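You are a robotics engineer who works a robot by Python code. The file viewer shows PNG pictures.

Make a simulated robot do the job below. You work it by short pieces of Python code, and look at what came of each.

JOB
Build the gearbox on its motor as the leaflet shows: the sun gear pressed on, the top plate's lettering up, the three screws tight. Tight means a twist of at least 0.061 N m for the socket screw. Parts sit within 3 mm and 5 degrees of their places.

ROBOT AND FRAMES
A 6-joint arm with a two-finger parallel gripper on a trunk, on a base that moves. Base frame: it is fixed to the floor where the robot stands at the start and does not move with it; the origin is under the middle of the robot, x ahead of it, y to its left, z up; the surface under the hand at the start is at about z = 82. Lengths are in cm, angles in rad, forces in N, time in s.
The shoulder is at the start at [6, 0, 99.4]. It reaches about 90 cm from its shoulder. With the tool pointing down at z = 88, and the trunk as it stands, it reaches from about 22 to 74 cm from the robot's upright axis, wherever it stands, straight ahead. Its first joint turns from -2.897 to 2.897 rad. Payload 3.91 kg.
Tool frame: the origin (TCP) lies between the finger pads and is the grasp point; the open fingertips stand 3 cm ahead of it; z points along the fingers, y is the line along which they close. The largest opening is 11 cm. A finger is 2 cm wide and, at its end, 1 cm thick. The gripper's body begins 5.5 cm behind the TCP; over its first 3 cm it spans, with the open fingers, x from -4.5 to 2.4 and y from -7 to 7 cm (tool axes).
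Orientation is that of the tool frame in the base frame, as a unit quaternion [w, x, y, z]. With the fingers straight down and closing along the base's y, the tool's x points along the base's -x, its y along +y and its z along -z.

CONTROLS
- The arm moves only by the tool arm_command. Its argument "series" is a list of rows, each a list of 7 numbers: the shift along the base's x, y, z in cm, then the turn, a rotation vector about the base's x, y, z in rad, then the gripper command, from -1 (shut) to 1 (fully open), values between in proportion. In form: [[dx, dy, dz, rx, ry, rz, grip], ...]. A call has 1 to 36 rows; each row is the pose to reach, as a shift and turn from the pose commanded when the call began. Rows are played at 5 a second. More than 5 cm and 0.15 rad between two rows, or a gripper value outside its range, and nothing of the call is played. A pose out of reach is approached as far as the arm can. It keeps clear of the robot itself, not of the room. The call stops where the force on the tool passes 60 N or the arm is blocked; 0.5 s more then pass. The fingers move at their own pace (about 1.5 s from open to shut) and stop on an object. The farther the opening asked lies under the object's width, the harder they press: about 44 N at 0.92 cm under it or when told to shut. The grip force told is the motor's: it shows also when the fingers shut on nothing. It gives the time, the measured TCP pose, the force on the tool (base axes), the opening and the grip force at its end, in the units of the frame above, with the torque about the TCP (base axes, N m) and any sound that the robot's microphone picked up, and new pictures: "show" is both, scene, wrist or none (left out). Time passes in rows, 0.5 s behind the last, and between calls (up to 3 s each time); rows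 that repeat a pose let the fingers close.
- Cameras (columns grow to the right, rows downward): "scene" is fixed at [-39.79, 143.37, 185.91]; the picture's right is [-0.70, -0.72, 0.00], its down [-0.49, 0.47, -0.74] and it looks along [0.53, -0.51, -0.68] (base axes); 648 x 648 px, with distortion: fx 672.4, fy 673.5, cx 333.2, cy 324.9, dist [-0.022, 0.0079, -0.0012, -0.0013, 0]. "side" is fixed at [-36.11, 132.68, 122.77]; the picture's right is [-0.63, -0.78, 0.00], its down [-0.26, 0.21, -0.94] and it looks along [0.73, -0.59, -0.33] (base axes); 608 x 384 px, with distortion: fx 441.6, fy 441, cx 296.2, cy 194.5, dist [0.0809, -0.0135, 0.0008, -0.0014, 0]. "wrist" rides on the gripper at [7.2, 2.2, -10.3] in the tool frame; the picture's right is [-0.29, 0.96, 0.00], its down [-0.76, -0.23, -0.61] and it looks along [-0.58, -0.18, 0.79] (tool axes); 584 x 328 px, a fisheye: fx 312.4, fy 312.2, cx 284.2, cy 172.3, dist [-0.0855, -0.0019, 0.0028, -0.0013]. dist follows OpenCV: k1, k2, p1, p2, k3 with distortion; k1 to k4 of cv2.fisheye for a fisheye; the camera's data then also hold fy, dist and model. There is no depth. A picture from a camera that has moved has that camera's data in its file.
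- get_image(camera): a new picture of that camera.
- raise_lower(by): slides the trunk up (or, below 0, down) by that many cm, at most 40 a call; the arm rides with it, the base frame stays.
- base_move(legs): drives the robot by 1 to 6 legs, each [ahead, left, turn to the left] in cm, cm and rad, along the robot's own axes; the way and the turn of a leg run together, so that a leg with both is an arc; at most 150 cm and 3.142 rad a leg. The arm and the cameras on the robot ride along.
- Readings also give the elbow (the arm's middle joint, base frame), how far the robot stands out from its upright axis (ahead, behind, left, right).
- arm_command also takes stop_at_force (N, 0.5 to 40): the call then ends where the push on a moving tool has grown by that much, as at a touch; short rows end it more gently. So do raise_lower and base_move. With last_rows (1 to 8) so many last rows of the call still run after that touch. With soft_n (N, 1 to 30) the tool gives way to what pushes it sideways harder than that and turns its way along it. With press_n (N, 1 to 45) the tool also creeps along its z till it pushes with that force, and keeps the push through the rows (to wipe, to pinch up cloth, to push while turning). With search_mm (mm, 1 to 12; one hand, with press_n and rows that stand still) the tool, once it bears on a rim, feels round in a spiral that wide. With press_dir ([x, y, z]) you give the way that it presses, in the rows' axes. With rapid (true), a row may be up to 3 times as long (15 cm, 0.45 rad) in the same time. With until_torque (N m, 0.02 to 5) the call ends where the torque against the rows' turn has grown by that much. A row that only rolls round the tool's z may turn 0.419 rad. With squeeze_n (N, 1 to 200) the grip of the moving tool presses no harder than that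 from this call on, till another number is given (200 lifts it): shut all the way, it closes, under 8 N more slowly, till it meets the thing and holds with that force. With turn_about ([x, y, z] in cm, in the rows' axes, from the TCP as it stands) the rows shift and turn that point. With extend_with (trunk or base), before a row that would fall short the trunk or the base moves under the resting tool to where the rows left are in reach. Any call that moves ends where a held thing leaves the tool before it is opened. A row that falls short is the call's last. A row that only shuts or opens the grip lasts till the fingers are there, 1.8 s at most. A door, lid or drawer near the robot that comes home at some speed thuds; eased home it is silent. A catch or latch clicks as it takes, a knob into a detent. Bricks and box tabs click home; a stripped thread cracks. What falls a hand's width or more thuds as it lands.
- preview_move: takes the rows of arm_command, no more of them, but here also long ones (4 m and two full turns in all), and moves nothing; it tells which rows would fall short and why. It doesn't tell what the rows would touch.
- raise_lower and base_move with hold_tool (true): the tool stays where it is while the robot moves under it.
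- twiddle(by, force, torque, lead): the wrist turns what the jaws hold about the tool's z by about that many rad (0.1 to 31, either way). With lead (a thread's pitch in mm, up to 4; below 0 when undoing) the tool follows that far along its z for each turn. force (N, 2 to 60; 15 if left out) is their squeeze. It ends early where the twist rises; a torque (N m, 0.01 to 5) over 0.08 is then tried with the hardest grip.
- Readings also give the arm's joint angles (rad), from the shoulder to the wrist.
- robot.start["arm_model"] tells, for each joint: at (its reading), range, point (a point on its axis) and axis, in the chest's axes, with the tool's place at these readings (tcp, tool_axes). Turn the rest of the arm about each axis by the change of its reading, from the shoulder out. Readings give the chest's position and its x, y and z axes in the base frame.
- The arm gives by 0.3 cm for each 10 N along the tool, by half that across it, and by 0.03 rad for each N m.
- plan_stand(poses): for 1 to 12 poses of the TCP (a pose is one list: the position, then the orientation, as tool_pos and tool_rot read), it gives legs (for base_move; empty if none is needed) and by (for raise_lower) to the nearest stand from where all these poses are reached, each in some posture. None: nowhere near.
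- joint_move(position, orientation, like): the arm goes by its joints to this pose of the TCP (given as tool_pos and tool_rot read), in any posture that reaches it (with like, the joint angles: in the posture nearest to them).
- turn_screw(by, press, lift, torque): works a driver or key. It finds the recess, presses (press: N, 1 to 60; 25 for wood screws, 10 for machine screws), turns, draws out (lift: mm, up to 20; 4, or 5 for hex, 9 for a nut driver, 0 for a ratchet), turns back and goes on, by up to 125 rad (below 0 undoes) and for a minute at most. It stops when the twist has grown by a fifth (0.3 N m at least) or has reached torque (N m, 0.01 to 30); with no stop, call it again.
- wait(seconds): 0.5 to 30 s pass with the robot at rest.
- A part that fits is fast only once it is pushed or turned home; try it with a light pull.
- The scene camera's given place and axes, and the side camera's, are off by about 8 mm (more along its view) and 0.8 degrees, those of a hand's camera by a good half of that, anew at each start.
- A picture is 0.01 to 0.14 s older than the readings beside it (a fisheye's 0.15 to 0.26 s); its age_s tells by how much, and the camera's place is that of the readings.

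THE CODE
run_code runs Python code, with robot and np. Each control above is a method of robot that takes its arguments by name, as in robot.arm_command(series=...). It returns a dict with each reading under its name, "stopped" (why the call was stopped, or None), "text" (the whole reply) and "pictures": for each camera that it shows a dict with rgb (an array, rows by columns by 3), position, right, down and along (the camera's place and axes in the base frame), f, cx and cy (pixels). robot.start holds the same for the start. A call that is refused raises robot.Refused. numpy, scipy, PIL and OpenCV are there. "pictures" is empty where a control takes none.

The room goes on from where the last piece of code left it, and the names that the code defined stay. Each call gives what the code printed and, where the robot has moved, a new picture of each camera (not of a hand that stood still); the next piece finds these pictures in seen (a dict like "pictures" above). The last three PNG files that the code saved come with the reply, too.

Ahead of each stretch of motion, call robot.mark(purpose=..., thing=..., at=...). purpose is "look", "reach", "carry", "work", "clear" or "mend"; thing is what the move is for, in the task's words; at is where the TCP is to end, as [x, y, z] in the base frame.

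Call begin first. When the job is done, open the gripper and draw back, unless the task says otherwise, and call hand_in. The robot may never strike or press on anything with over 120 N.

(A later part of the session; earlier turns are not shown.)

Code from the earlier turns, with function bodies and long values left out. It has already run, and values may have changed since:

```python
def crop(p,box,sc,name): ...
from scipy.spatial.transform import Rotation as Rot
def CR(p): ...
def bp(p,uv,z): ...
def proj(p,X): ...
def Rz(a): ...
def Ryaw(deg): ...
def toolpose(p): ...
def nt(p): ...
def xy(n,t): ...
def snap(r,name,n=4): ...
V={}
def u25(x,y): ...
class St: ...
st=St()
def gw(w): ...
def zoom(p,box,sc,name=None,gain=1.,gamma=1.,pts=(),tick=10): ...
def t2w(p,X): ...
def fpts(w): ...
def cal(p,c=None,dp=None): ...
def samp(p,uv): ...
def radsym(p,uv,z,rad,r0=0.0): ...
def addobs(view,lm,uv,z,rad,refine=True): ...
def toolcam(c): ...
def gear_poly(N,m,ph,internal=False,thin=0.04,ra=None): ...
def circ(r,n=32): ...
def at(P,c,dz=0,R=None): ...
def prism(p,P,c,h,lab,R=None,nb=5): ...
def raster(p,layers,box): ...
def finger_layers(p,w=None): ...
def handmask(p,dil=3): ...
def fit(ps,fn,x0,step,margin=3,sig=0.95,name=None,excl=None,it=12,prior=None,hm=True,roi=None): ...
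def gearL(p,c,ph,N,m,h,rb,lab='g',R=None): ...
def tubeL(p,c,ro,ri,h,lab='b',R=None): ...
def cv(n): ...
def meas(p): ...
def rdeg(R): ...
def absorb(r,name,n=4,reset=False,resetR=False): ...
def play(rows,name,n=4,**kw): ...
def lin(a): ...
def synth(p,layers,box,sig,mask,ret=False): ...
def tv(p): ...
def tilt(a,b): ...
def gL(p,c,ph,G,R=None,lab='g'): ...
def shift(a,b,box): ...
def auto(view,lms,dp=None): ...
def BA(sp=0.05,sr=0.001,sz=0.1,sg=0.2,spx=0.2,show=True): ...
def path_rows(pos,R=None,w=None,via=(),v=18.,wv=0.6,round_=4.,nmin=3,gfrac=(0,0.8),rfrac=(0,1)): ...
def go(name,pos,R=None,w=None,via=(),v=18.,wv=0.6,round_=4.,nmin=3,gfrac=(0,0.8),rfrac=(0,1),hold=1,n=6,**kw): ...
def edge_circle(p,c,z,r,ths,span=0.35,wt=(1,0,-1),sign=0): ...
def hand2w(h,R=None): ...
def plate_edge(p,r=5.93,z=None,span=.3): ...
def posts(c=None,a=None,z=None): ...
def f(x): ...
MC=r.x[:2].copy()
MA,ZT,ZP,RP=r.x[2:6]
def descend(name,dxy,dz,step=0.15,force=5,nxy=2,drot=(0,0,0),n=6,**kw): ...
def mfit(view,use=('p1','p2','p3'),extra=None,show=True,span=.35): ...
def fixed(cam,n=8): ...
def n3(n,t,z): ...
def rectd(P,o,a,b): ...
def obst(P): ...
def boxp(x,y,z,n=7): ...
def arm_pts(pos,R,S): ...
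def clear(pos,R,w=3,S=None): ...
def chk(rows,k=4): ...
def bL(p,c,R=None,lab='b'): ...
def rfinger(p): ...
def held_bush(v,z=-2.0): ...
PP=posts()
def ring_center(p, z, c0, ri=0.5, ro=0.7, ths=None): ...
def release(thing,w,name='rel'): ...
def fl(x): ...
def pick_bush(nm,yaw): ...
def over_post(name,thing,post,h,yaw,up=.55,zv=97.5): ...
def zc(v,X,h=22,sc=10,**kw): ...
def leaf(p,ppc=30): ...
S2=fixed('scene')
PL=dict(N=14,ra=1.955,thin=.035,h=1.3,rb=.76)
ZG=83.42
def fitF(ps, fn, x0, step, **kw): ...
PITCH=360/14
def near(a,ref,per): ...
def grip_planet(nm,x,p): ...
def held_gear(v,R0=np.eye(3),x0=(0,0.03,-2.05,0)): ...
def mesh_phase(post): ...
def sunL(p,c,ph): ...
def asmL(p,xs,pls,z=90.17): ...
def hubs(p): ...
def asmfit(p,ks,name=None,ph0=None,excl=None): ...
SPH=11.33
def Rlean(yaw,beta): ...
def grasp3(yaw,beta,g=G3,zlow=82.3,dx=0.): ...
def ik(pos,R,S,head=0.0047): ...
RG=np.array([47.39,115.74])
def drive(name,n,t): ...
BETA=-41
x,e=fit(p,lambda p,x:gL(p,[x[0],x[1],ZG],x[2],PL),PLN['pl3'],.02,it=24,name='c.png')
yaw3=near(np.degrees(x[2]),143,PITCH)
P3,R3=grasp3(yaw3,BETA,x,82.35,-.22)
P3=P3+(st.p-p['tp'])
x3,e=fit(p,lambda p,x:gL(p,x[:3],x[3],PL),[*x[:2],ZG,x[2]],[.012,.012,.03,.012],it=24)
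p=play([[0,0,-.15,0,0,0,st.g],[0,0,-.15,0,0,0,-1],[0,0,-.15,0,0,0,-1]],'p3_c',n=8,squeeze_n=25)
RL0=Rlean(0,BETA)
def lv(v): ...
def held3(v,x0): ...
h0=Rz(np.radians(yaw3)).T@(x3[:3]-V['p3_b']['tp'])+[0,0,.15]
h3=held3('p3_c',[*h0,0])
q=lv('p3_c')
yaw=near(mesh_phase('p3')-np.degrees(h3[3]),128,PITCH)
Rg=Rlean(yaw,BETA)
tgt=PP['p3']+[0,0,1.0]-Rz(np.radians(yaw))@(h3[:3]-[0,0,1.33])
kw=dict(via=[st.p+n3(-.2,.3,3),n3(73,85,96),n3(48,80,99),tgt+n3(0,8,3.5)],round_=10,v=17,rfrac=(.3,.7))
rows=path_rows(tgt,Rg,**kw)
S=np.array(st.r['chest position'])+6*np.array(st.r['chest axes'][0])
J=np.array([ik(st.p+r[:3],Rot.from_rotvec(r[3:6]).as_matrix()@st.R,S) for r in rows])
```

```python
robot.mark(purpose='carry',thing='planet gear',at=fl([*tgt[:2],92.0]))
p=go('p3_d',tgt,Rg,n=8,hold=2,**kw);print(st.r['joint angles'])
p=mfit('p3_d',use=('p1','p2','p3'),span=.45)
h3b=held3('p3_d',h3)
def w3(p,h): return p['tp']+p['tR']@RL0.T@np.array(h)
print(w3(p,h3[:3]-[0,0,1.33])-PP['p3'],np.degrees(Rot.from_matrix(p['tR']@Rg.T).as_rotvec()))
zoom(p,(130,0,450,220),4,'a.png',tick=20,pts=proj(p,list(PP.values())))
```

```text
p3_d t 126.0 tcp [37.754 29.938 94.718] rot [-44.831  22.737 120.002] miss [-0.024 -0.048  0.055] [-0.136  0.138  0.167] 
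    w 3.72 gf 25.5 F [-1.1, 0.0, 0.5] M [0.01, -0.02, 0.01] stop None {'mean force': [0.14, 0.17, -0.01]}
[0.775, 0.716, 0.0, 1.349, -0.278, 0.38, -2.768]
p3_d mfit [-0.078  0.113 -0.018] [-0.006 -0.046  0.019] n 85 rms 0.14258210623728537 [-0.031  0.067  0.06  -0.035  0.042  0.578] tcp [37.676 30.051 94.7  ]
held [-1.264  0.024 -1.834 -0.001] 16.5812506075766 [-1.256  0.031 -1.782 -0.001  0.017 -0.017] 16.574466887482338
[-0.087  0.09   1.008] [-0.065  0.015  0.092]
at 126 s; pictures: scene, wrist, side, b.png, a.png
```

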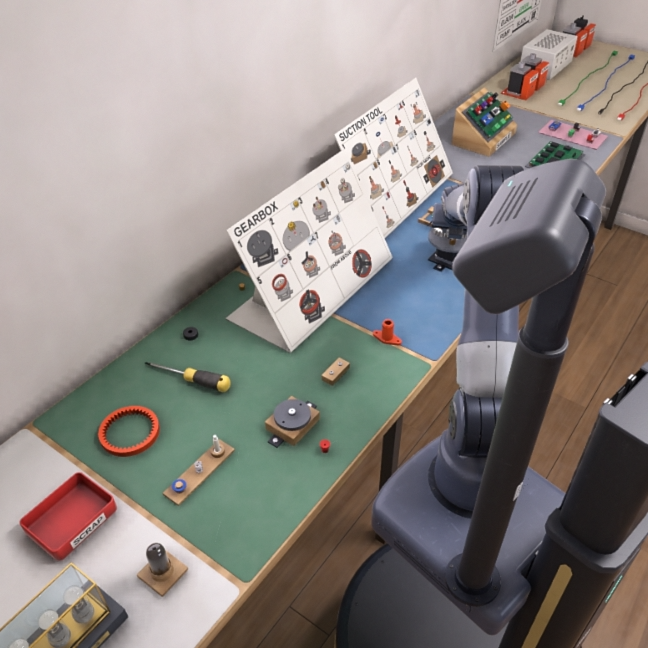

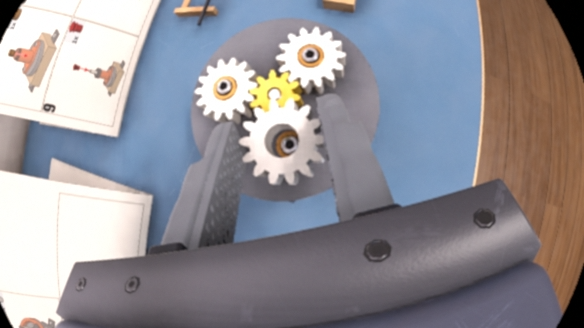

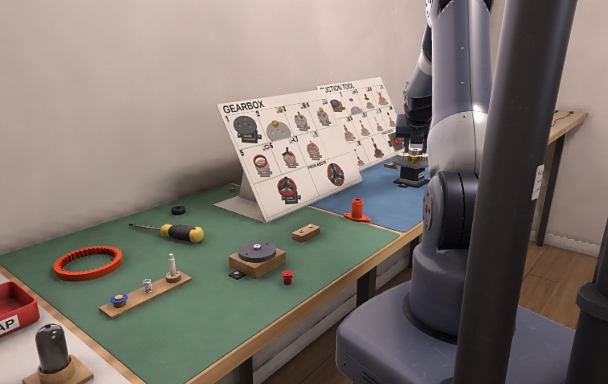

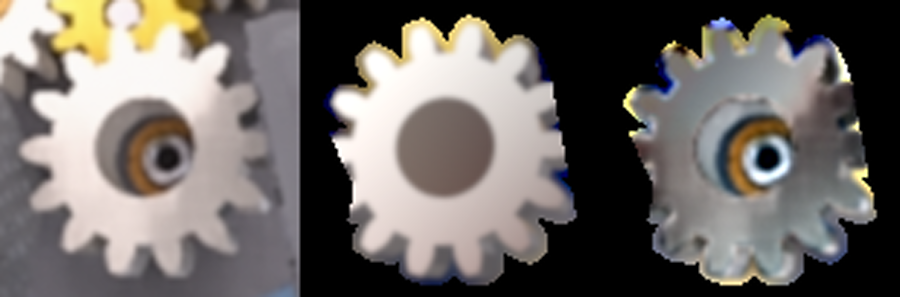

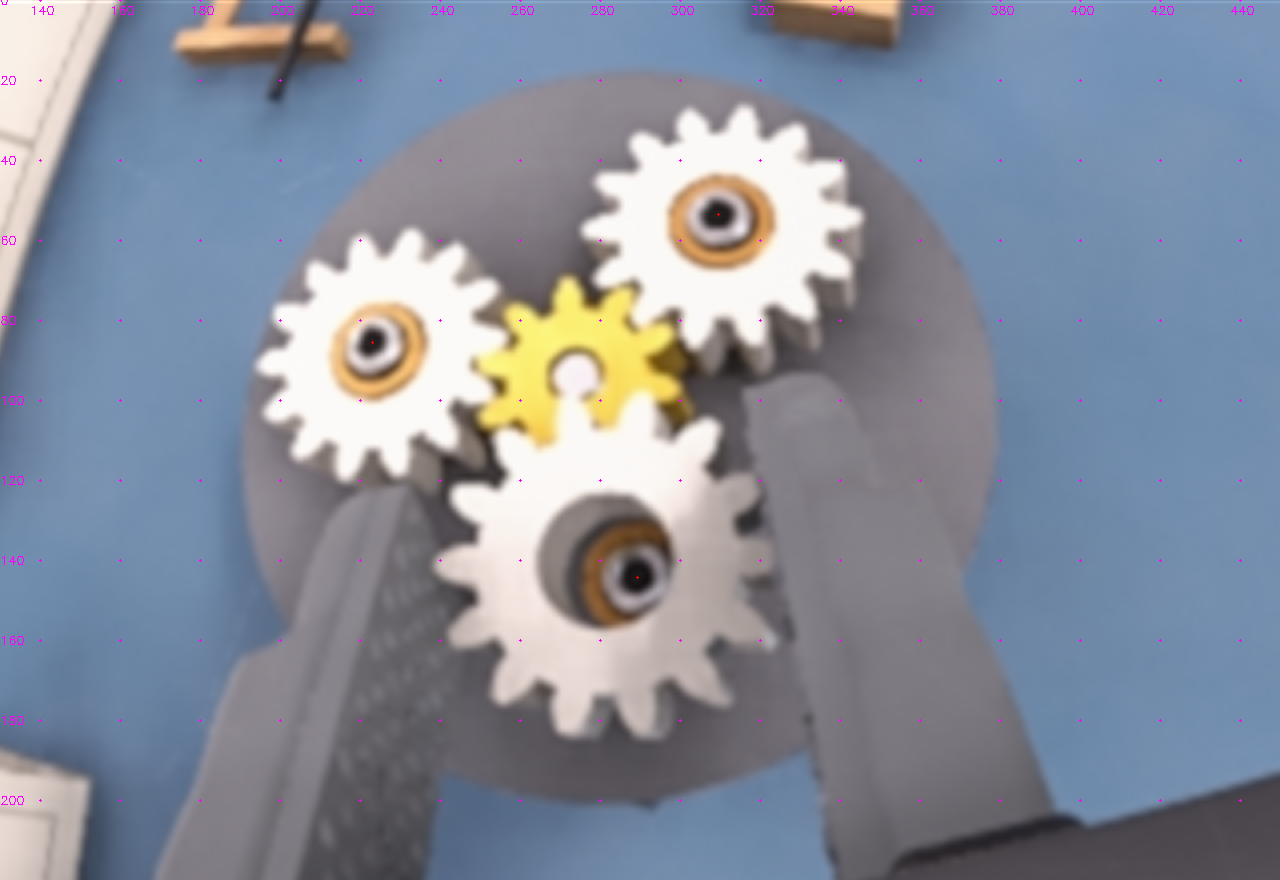

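```python
off=w3(p,h3[:3]-[0,0,1.33])-PP['p3']
heldx=lambda p:gL(p,w3(p,h3[:3]),np.radians(yaw),PL)
xa=asmfit(p,['p1','p2'],excl=heldx)
go('p3_e',st.p-off+[0,0,.02],v=4,n=8)
p=mfit('p3_e',span=.45);off=w3(p,h3[:3]-[0,0,1.33])-PP['p3'];print(off,np.degrees(Rot.from_matrix(p['tR']@Rg.T).as_rotvec()))
assert np.abs(off[:2]).max()<.2 and abs(np.degrees(xa[0])-SPH)<1
d=-off[:2]*.9
rows=[[*d,-.03,0,0,0,-1]]+[[*d,-z,0,0,0,-1] for z in np.arange(.1,2.05,.16)]
p=play(rows,'p3_f',n=8,stop_at_force=4)
p=mfit('p3_f',span=.45);print(w3(p,h3[:3])-PP['p3'])
zoom(p,(130,0,450,220),4,'a.png',tick=20,pts=proj(p,list(PP.values())))
```

```text
sun ph 11.647107454580754 7.070062438353568
   p1 off [0.042 0.023] ph 23.421920645502414
   p2 off [ 0.031 -0.053] ph 23.601853388307966
p3_e t 127.3 tcp [37.86  29.884 93.699] rot [-44.808  22.736 120.017] miss [ 0.03   0.057 -0.043] [-0.057  0.125  0.109] 
    w 3.72 gf 25.7 F [0.6, -0.3, 0.4] M [0.01, 0.01, -0.01] stop None {}
p3_e mfit [-0.001  0.098 -0.036] [ 0.012 -0.022  0.014] n 85 rms 0.13459275443591048 [ 0.058  0.084  0.023 -0.094 -0.011  0.355] tcp [37.858 29.982 93.662]
[ 0.092  0.022 -0.031] [-0.039  0.057  0.092]
p3_f t 130.8 tcp [37.811 29.878 91.963] rot [-44.802  22.764 120.017] miss [0.042 0.029 0.274] [-0.077  0.108  0.051] 
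    w 3.72 gf 26.2 F [1.1, -0.6, -0.5] M [-0.01, 0.03, 0.0] stop stopped in row 14: the force on the tool changed by as much as was asked; the commanded pose now lies on the row's line, as far along as the tool got {'stopped in row 14': "the force on the tool changed by as much as was asked; the commanded pose now lies on the row's line, as far along as the tool got"}
p3_f mfit [-0.083  0.101  0.012] [-0.009 -0.115  0.033] n 70 rms 0.18133817759615828 [-0.024  0.046  0.069 -0.085  0.102  0.236] tcp [37.728 29.979 91.975]
[-0.034  0.019 -0.387]
at 131 s; pictures: scene, wrist, side, a.png
```

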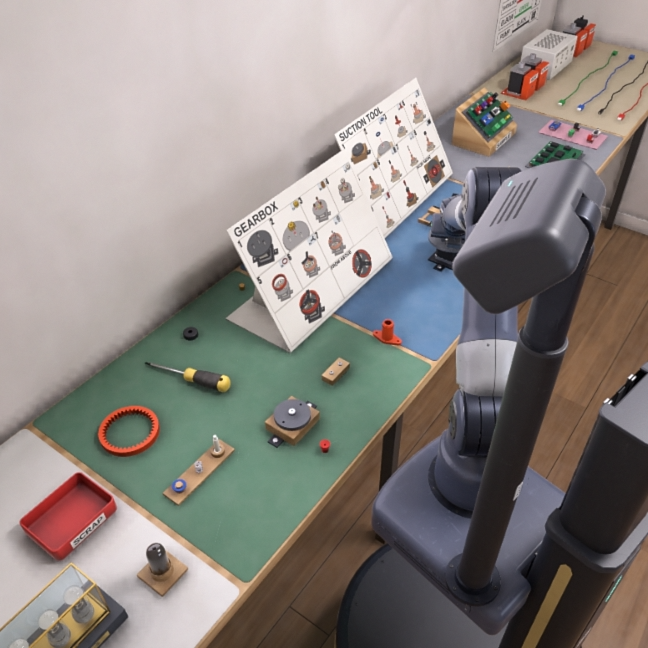

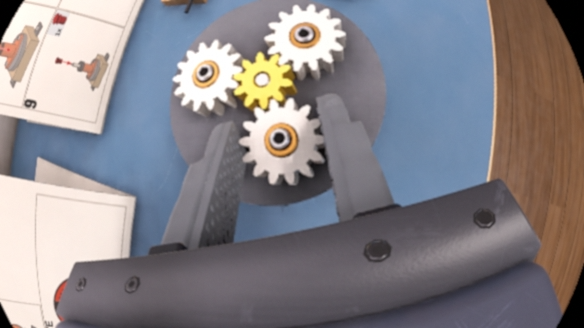

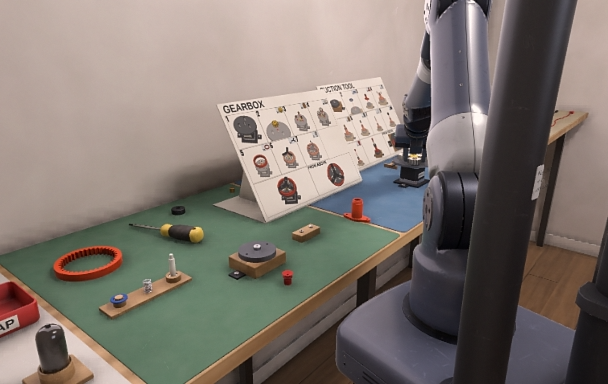

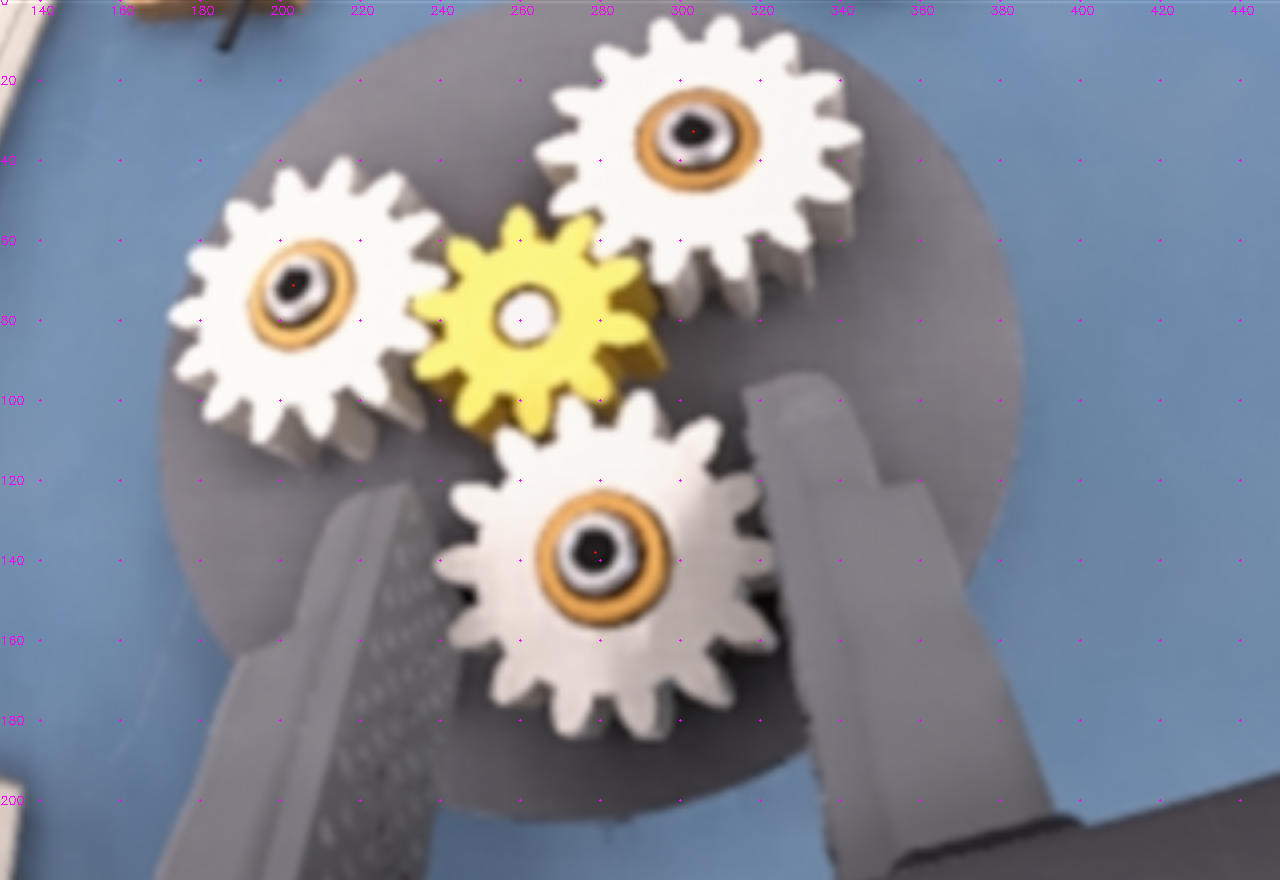

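```python
release('planet gear',4.5,'p3_g');p=mfit('p3_g',span=.45);XA=asmfit(p,['p1','p2','p3'],'c.png')
RN=dict(N=38,ro=5.75,h=1.3,thin=.03,ra=5.06)
def ring_poly(ph,G=RN):
    N=G['N'];rp=N*.125;rs=np.linspace(G.get('rt',rp-.22),G['ra'],4);al=np.radians(20);inv=lambda a:np.tan(a)-a
    h=(np.pi*.125+G['thin'])/(2*rp)+inv(al)-inv(np.arccos(np.minimum(1,rp*np.cos(al)/rs)))
    A=(ph+2*np.pi*np.arange(N)[:,None]/N+np.r_[-h,h[::-1]]).ravel();Rr=np.tile(np.r_[rs,rs[::-1]],N);return np.c_[Rr*np.cos(A),Rr*np.sin(A)]   # ph = direction of a gap
def ringL(p,c,ph,G=RN,R=None):
    I=ring_poly(ph,G)[::-1];a=np.linspace(0,2*np.pi,73)+np.arctan2(I[0,1],I[0,0]);O=np.c_[np.cos(a),np.sin(a)]*G['ro']
    top=np.vstack([O,I,I[:1]])
    return prism(p,I,c,G['h'],'ri',R)[1:-1]+prism(p,O[:-1],c,G['h'],'ro',R)[1:-1]+[('rt',at(top,c,0,R))]
for N in(36,38,40):
    best=min((fitF([S2],lambda p,x:ringL(p,[x[0],x[1],ZG],x[2],dict(RN,N=N,ro=x[3],ra=N*.125+.31)),[*RG,np.radians(a),5.75],[.03,.03,.006,.03],sig=.7) for a in(0,2.4,4.8,7.2)),key=lambda r:r[1]);print(N,best,np.degrees(best[0][2]))
    if N==38: XR=best[0]
fitF([S2],lambda p,x:ringL(p,[x[0],x[1],ZG],x[2],dict(RN,ro=x[3])),XR,[.03,.03,.006,.03],sig=.7,name='a.png');
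```

```text
p3_g t 131.7 tcp [37.819 29.881 91.93 ] rot [-44.779  22.74  120.013] miss [ 0.011  0.004 -0.051] [0.018 0.075 0.012] 
    w 4.49 gf 0.0 F [0.3, -0.4, -0.3] M [-0.02, 0.01, -0.03] stop None {'mean force': [0.07, 0.04, -0.07]}
p3_g mfit [-0.09   0.104 -0.015] [-0.004 -0.138  0.045] n 71 rms 0.15877070913735417 [-0.016  0.111  0.108 -0.214  0.084  0.28 ] tcp [37.729 29.984 91.915]
sun ph 11.381106974051617 8.986925048173102
   p1 off [0.044 0.02 ] ph 23.507926582312844
   p2 off [ 0.029 -0.06 ] ph 23.584954332676418
   p3 off [-0.029  0.012] ph 23.53009640959512
36 (array([ 47.274, 115.732,   0.062,   5.723]), np.float64(17.94038758387431)) 3.558257694083642
38 (array([ 47.299, 115.74 ,   0.063,   5.669]), np.float64(7.625505583736843)) 3.6283177151975705
40 (array([ 47.326, 115.734,   0.037,   5.624]), np.float64(15.406271256315236)) 2.1177297655247913
at 132 s; pictures: scene, wrist, side, c.png, a.png
```

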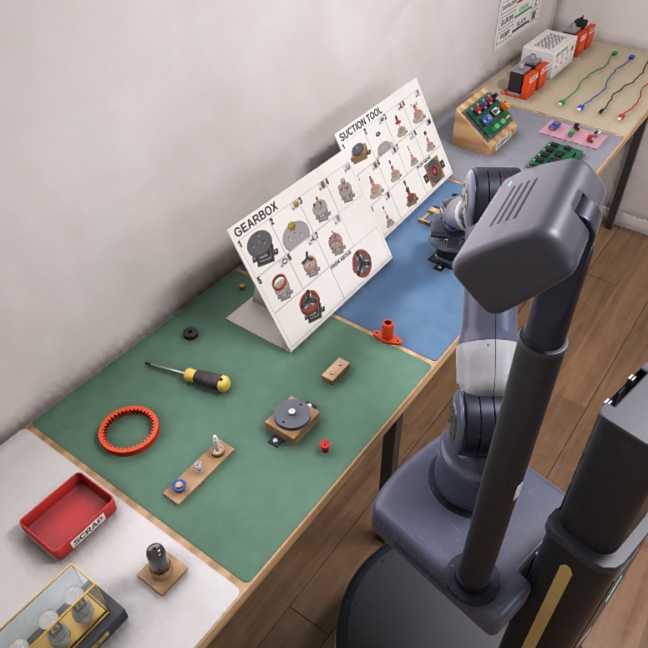

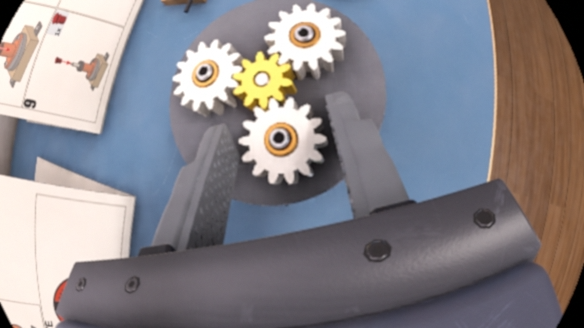

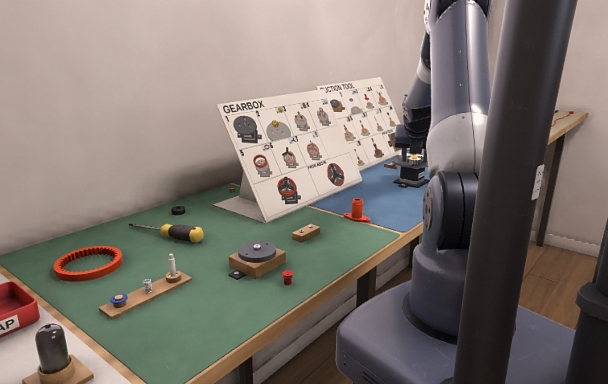

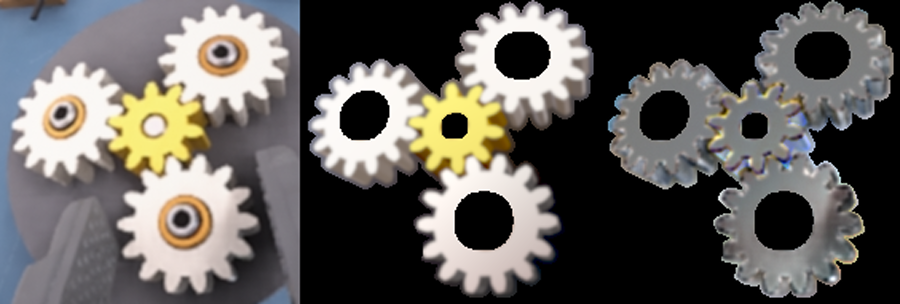

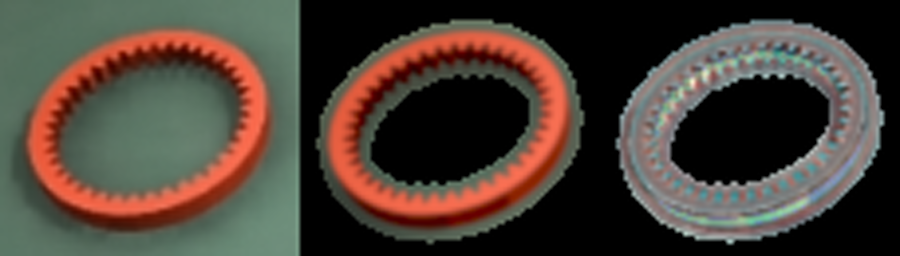

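```python
RP38=360/38;RN['ro']=5.67
gam=near(np.degrees(XR[2])+RP38/2,-76,RP38);yawR=gam+90;RGR=5.07
def rimpt(c,gam): return np.array(c[:2])+RGR*np.array([np.cos(np.radians(gam)),np.sin(np.radians(gam))])
b=rimpt(XR,gam);Rg=Ryaw(yawR);print(yawR,b)
robot.mark(purpose='reach',thing='ring gear',at=fl([*b,85.4]))
kw=dict(w=3.2,via=[st.p+[0,0,7],n3(46,78,99),n3(64,98,96)],round_=9,v=22,rfrac=(.06,.8),gfrac=(.15,.7))
rows=path_rows([*b,88.3],Rg,**kw);print(len(rows),rows[:4])
J=np.array([ik(st.p+r[:3],Rot.from_rotvec(r[3:6]).as_matrix()@st.R,S) for r in rows]);print(J.min(0),J.max(0))
assert chk(rows)>1.5 and J[:,3].min()>-2.95
go('r_a',[*b,88.3],Rg,n=8,hold=2,**kw);p=cv('r_a')
x,e=fit(p,lambda p,x:ringL(p,[x[0],x[1],ZG],x[2],dict(RN,ro=x[3],rt=x[4],ra=x[5],thin=x[6],h=x[7])),[*XR[:3],5.67,4.53,5.06,.03,1.3],[.015,.015,.003,.015,.015,.015,.015,.03],it=24,name='b.png');print(x,np.degrees(x[2]),e)
crop(p,(0,0,584,328),2.5,'a.png')
```

```text
13.102001925723897 [ 48.448 110.802]
27 [[ 0.     0.     1.33   0.    -0.    -0.    -0.182]
 [-0.007  0.059  3.986  0.    -0.    -0.    -0.182]
 [-0.374  2.976  6.367  0.026 -0.009 -0.061 -0.182]
 [-0.866  6.883  6.948  0.07  -0.026 -0.167 -0.182]]
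[-0.569 -0.58   0.346 -2.798 42.093] [ 0.791  0.     1.398  0.345 64.772]
[('reach', 5.2), ('hand-motor', 6.4), ('neck-motor', 10.0), ('hand-table', 11.7)]
r_a t 138.1 tcp [ 48.437 110.759  88.391] rot [ 0.049  0.048 13.1  ] miss [-0.021 -0.08   0.171] [ 0.102  0.127 -0.005] 
    w 3.3 gf 0.1 F [-1.0, -0.4, 0.4] M [0.05, 0.01, -0.01] stop None {'mean force': [-0.12, 0.28, 0.07]}
[ 47.381 115.807   0.064   5.714   4.61    5.038   0.065   1.371] 3.6919081800521343 6.01740754188865
at 138 s; pictures: scene, wrist, side, b.png, a.png
```

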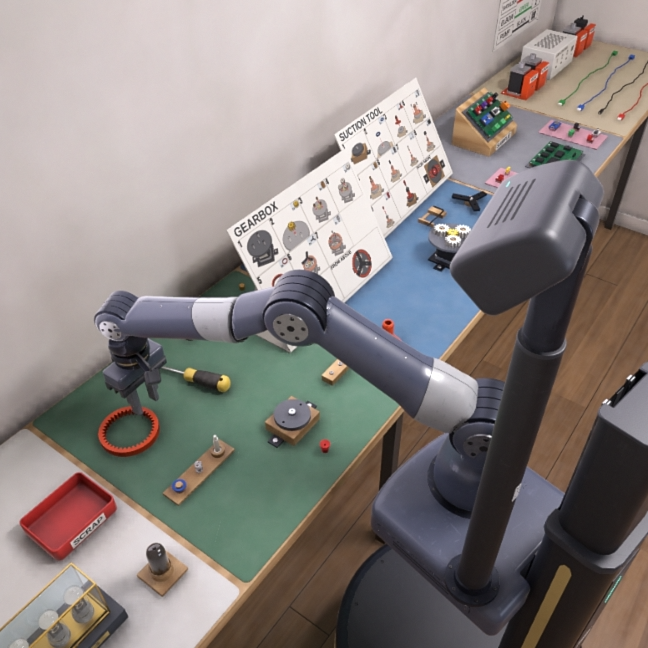

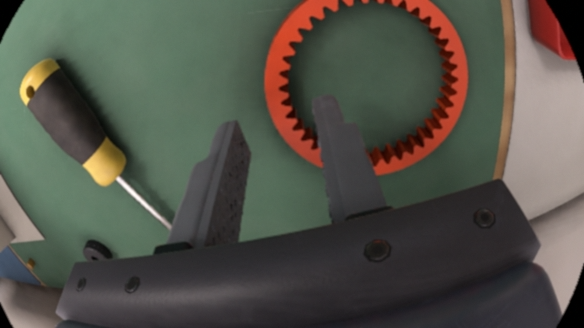

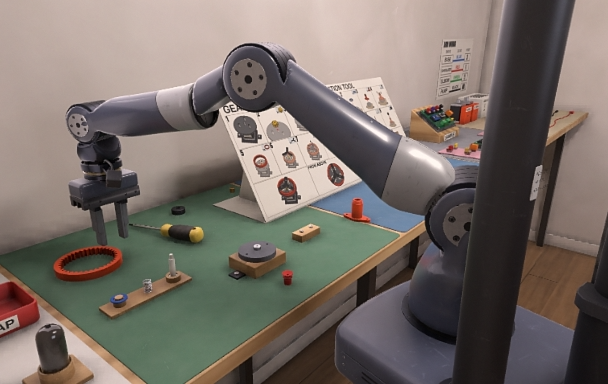

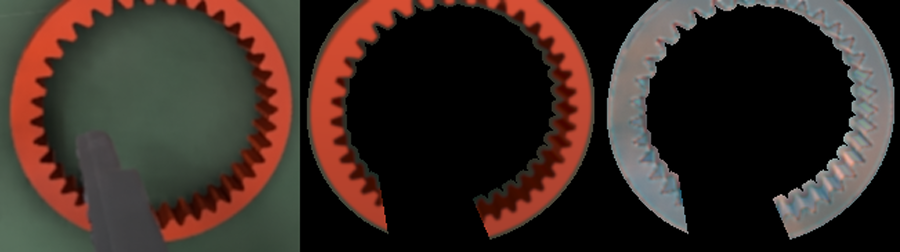

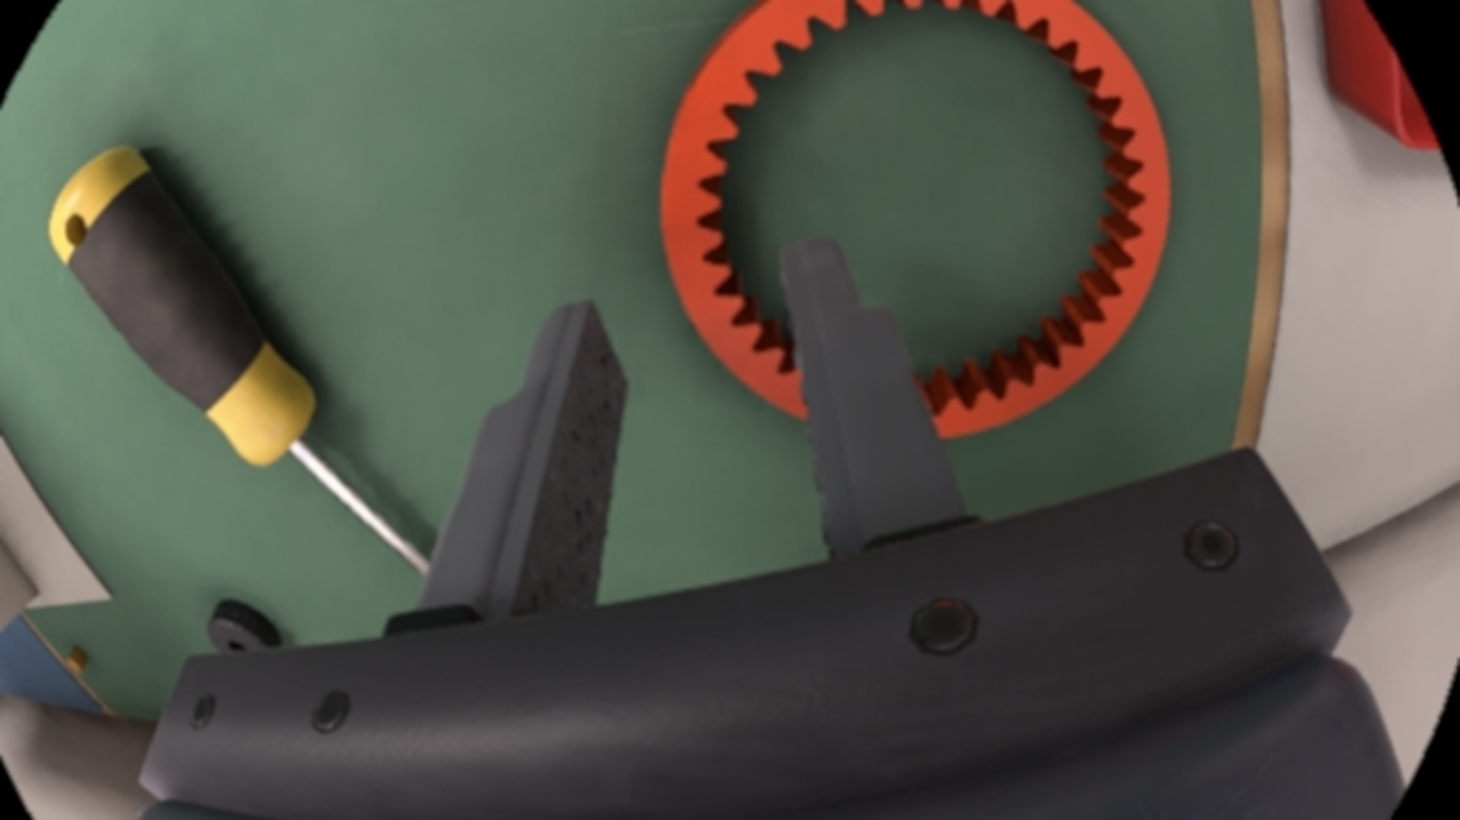

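```python
RN.update(ro=5.70,rt=4.6,ra=5.03,thin=.065,h=1.33);RGR=5.14
gam=near(np.degrees(x[2])+RP38/2,-76,RP38);Rg=Ryaw(gam+90+rdeg(st.R)[2]-rdeg(p['tR'])[2])
tgt=np.r_[rimpt(x,gam)+(st.p-p['tp'])[:2],85.3];print(tgt-st.p)
go('r_b',tgt,Rg,w=2.2,v=6,hold=0,n=1)
p=play([[0,0,0,0,0,0,-1]]*2,'r_c',n=8,squeeze_n=40)
def held_ring(v,x0,name='b.png',**kw):
    x,e=fit(tv(v),lambda p,x:ringL(p,x[:3],x[3],RN,tilt(x[4],x[5])),x0,[.012,.012,.02,.003,.005,.005],it=30,margin=2,name=name,**kw);print('held ring',x[:3],np.degrees(x[3:]),e);return x
hr=held_ring('r_c',[0,5.14,-1.9,np.radians(near(-90+RP38/2,0,RP38)),0,0])
zoom(p,(200,0,560,230),4,'a.png',tick=20)
```

```text
[ 0.115  0.043 -3.057]
r_b t 139.7 tcp [ 48.535 110.802  85.268] rot [-0.038  0.162 13.13 ] miss [-0.045 -0.033 -0.067] [-0.135  0.375 -0.09 ] 
    w 2.09 gf 0.0 F [0.2, 0.8, 0.3] M [0.03, 0.0, 0.02] stop None {}
r_c t 140.7 tcp [ 48.534 110.772  85.296] rot [ 0.066  0.055 13.11 ] miss [-0.025 -0.086  0.03 ] [ 0.195 -0.001 -0.1  ] 
    w 1.03 gf 44.3 F [-0.1, -0.4, 0.0] M [0.02, -0.01, 0.01] stop None {'mean force': [-0.2, -0.05, -0.09]}
held ring [-0.022  5.101 -1.939] [ 0.04  -0.075  0.085] 14.321750947489079
at 141 s; pictures: scene, wrist, side, b.png, a.png
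```

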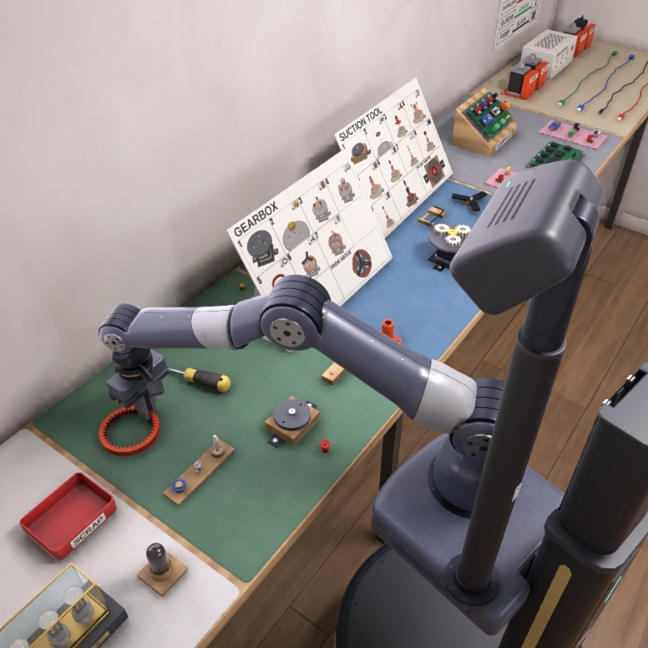

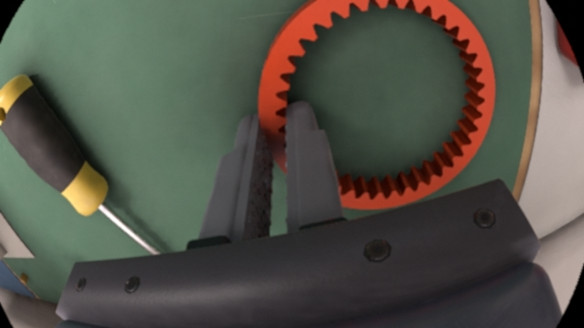

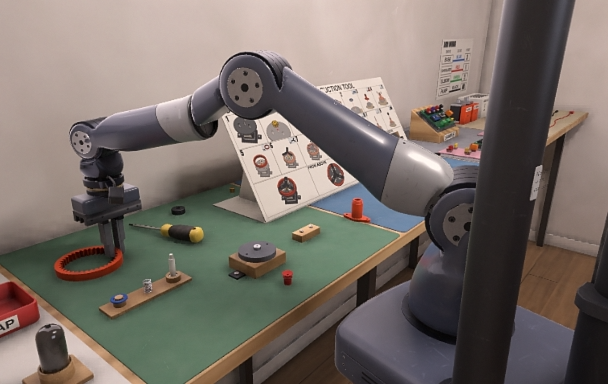

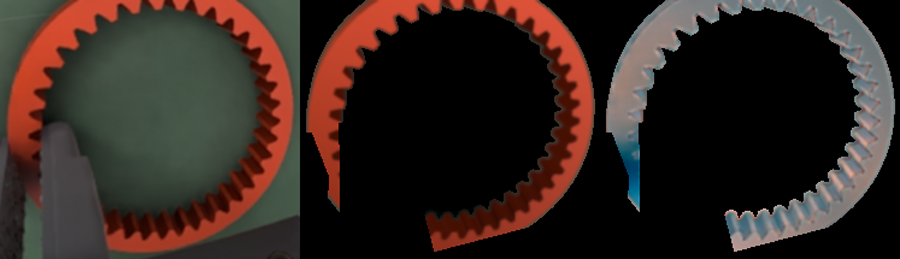

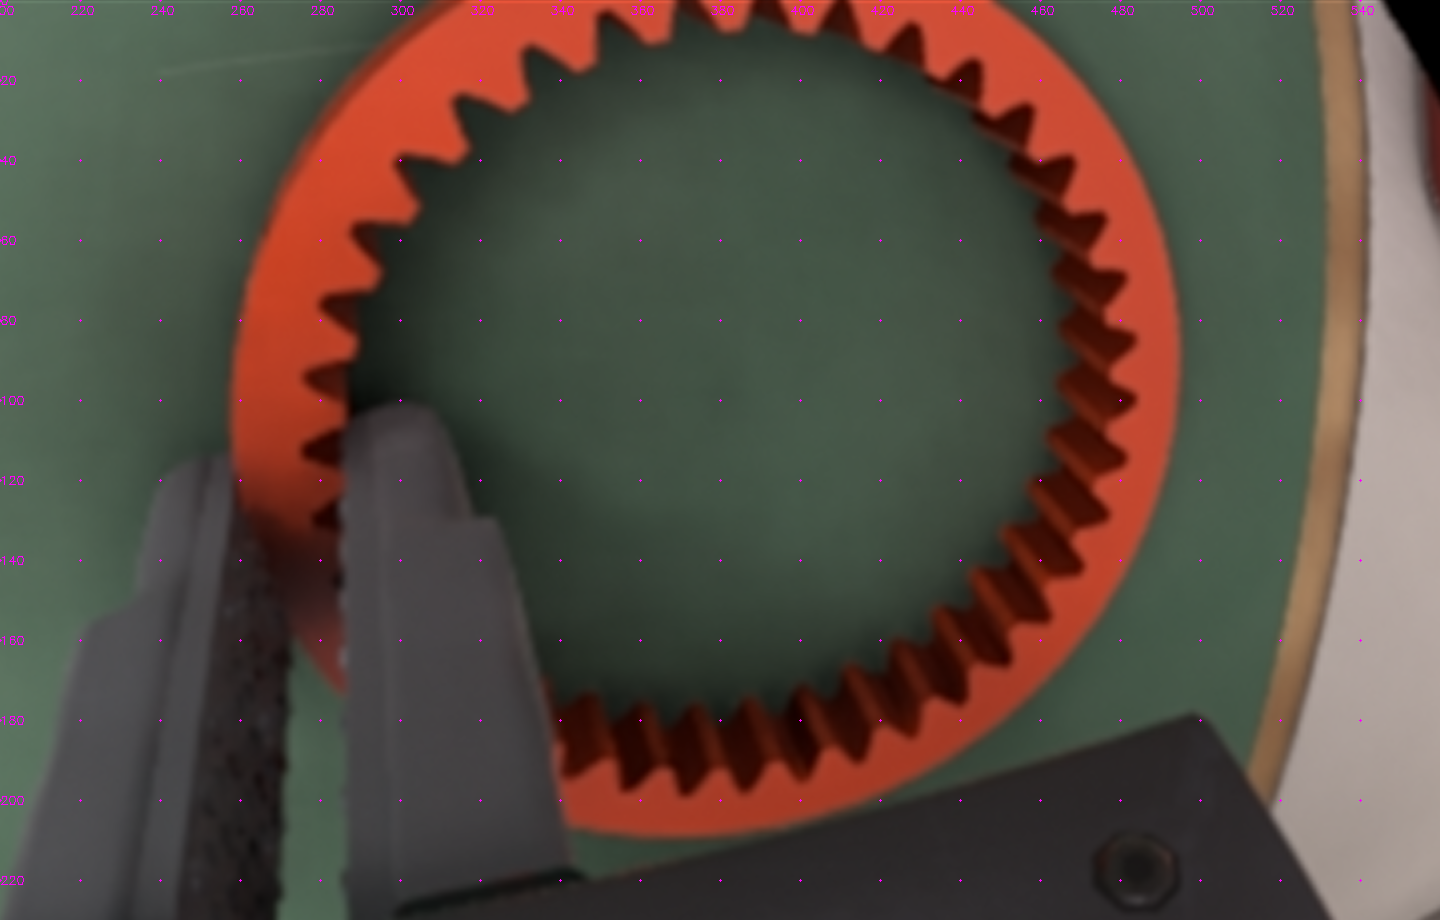

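```python
def ring_target(XA):
    g=[]
    for k,y in zip(['p1','p2','p3'],XA[1:].reshape(-1,3)):
        th=np.arctan2(*(PP[k][:2]-MC)[::-1]);tv_=np.array([-np.sin(th),np.cos(th)]);dp=near(np.degrees(y[2]-th),0,PITCH)
        g.append(near(np.degrees(th)+dp*14/38+np.degrees((y[:2]-PP[k][:2])@tv_/4.75),41,RP38))
    return np.array(g)
gph=ring_target(XA);print(gph)
Rg=Ryaw(gph.mean()-np.degrees(hr[3]));fin=np.r_[MC,90.15]-hand2w(hr[:3],Rg);print(fin)
robot.mark(purpose='carry',thing='ring gear',at=fl(fin))
db=xy(0.5,24)-np.array(st.r['robot x, y, heading'][:2])
tgt=np.r_[fin[:2]-db,98.5]
kw=dict(via=[st.p+n3(-1,0,13),n3(52,86,98.5)],round_=7,v=18,rfrac=(.2,1))
assert chk(path_rows(tgt,Rg,**kw))>3
go('r_d',tgt,Rg,n=4,hold=0,**kw);hr2=held_ring('r_d',hr,None)
assert np.abs(hr2[:3]-hr[:3]).max()<.3
p=drive('stand3',0.5,24)
hr2=held_ring('stand3',hr);p=mfit('stand3',span=.45)
zoom(p,(200,0,560,230),4,'a.png',tick=20,pts=proj(p,list(PP.values())))
```

```text
[44.089 44.553 44.136]
[44.044 23.016 92.089]
[('reach', 5.0), ('hand-G', 8.8), ('hand-table', 9.9), ('finger-G', 10.0)]
r_d t 144.6 tcp [36.739 75.383 98.519] rot [ 0.029  0.003 44.024] miss [0.003 0.026 0.045] [ 0.06   0.032 -0.469] 
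    w 1.03 gf 44.2 F [-0.4, 0.0, -0.6] M [-0.07, -0.03, -0.01] stop None {}
held ring [-0.022  5.105 -1.943] [ 0.056 -0.257  0.122] 17.050084560337634
stand3 t 147.7 tcp [44.    23.143 98.615] rot [-0.133  0.132 44.297] miss [-0.044  0.123  0.107] [-0.179  0.065  0.155] 
    w 1.03 gf 43.2 F [0.3, -0.3, -0.9] M [-0.04, 0.01, 0.02] stop None {}
[-4.41, 23.89, -0.006] [ 0.09 24.29] [-4.38, 23.89, 99.42]
held ring [-0.017  5.103 -1.957] [0.154 0.034 0.369] 20.155970368498096
stand3 mfit [-0.012 -0.057 -0.04 ] [ 0.02  -0.014 -0.011] n 56 rms 0.28705355292482215 [-0.285  0.106  0.024 -0.056 -0.027 -0.079] tcp [43.988 23.087 98.574]
at 148 s; pictures: scene, wrist, side, b.png, a.png
```

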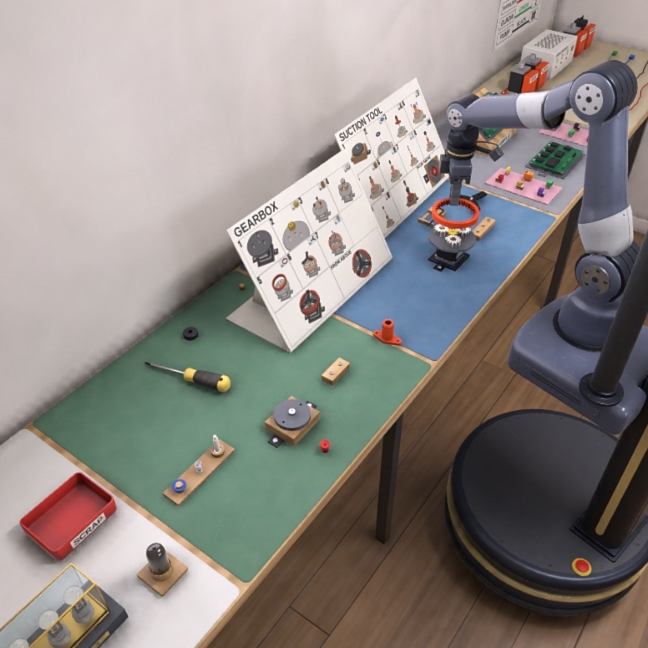

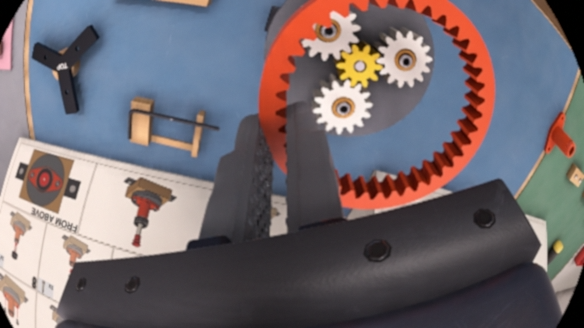

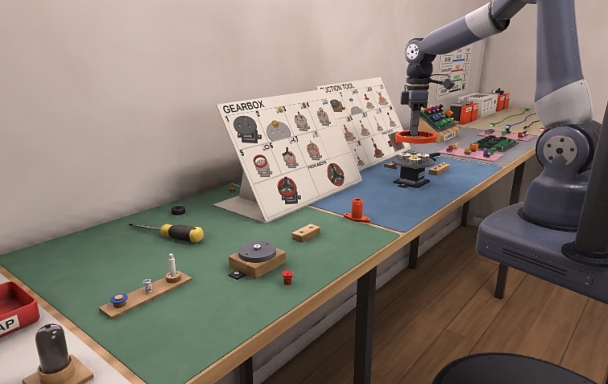

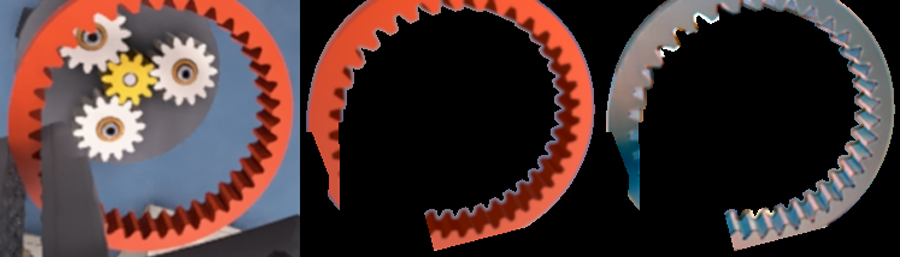

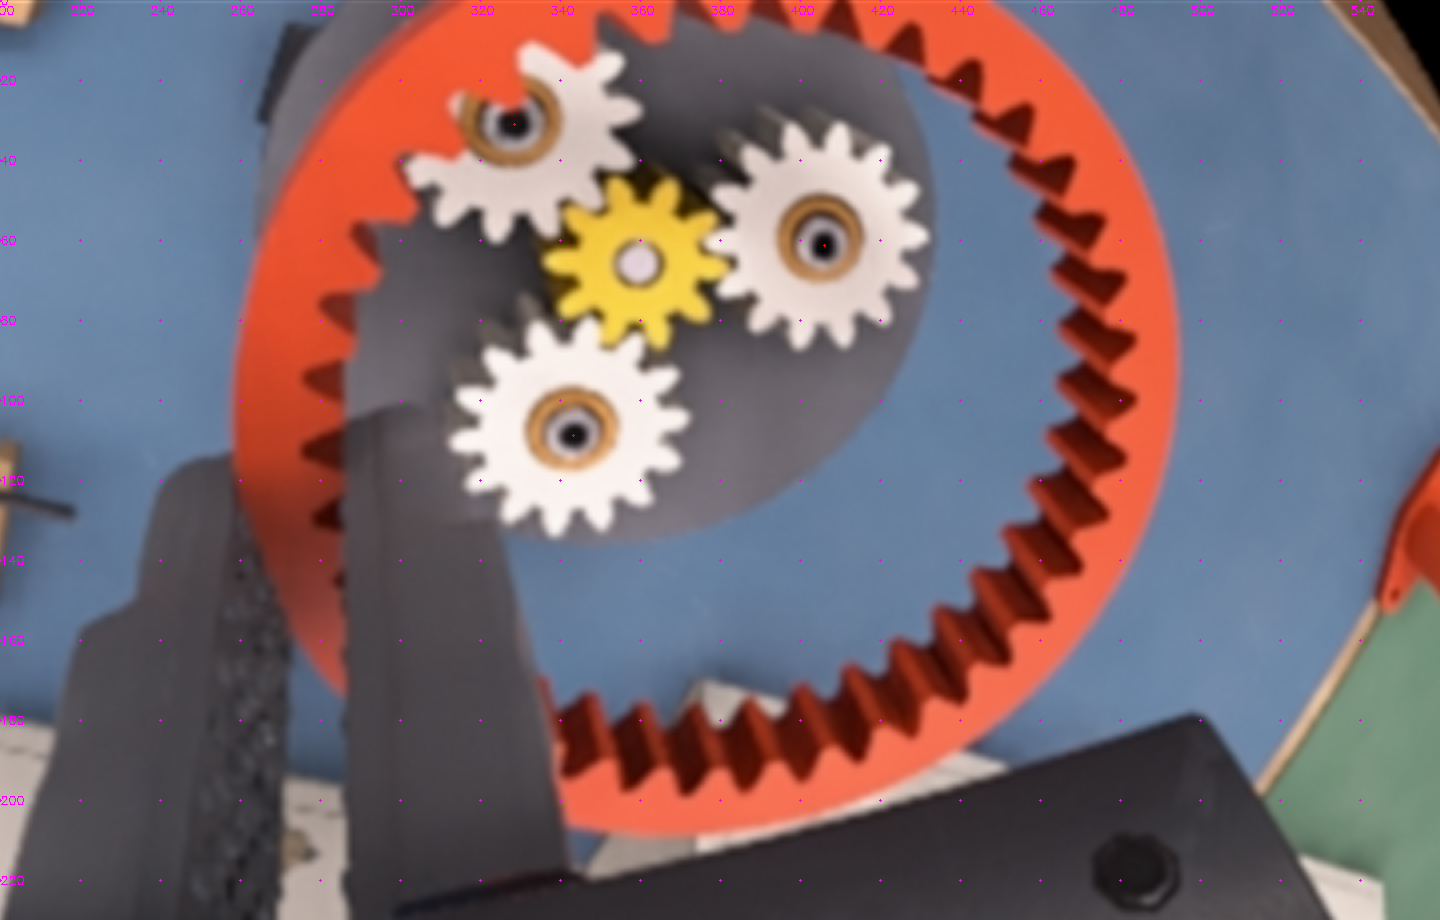

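```python
hr=np.array([-0.021,5.103,-1.945,np.radians(.07),0,0])
def ring_err(p):
    c=p['tp']+hand2w(hr[:3],p['tR']);return c-np.r_[MC+[.01,-.005],90.15],rdeg(p['tR'])[2]+np.degrees(hr[3])-gph.mean()
def ring_fix(p,z):
    e,a=ring_err(p);Rn=Ryaw(rdeg(st.R)[2]-a);c=st.p+hand2w(hr[:3]);return c-e+[0,0,z]-hand2w(hr[:3],Rn),Rn
print(ring_err(p));tgt,Rg=ring_fix(p,1.33+.22)
go('r_e',tgt,Rg,v=6,n=8,hold=2)
def gfit(v,d0=None,name='b.png'):
    p0=cal(V[v]);rl=lambda p:ringL(p,p['tp']+hand2w(hr[:3],p['tR']),np.radians(rdeg(p['tR'])[2])+hr[3])
    def fn(p,x):
        R2=Rz(x[3])[:2,:2];pl=[[*(R2@(y[:2]-MC)+MC+x[:2]),y[2]+x[3]] for y in XA[1:].reshape(-1,3)]
        return asmL(p,np.r_[MC+[.015,0]+x[:2],XA[0]+x[3]],np.array(pl),90.17+x[2])
    x,e=fit(p0,fn,np.zeros(4),[.012,.012,.025,.004],it=24,excl=lambda p:hubs(p)+rl(p),name=name,margin=2)
    R=Rz(-x[3]);tp=R@(p0['tp']-np.r_[MC+x[:2],x[2]])+np.r_[MC,0];d=np.r_[tp-p0['tp'],0,0,-x[3]];print('gfit',x,e)
    return cal(V[v],dp=d)
p=gfit('r_e');print(ring_err(p),rdeg(p['tR']))
for k in PP: print(k,radsym(p,proj(p,PP[k]),ZT,.33)-proj(p,PP[k]))
c=p['tp']+hand2w(hr[:3],p['tR']);I=ring_poly(np.radians(rdeg(p['tR'])[2])+hr[3]);I=np.vstack([I*(1-t)+np.roll(I,1,0)*t for t in(0,.25,.5,.75)])
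zoom(p,(250,0,510,220),5,'a.png',tick=0,pts=proj(p,at(I,[*c[:2],90.17])))
```

```text
(array([-0.072,  0.068,  6.473]), np.float64(0.09601357768173813))
r_e t 149.7 tcp [44.004 23.103 93.62 ] rot [-0.051  0.091 44.252] miss [-0.093  0.062 -0.101] [-0.122  0.098  0.08 ] 
    w 1.03 gf 44.4 F [0.9, -0.4, -0.3] M [-0.06, -0.02, -0.04] stop None {'mean force': [-0.08, -0.3, -0.28]}
gfit [ 0.033 -0.091  0.083  0.001] 9.588679488619485
(array([-0.088,  0.181,  1.44 ]), np.float64(0.01592802656754344)) [-0.051  0.091 44.205]
p1 [-0.88  -0.261]
p2 [-0.589 -0.266]
p3 [-0.734 -0.339]
at 150 s; pictures: scene, wrist, side, b.png, a.png
```

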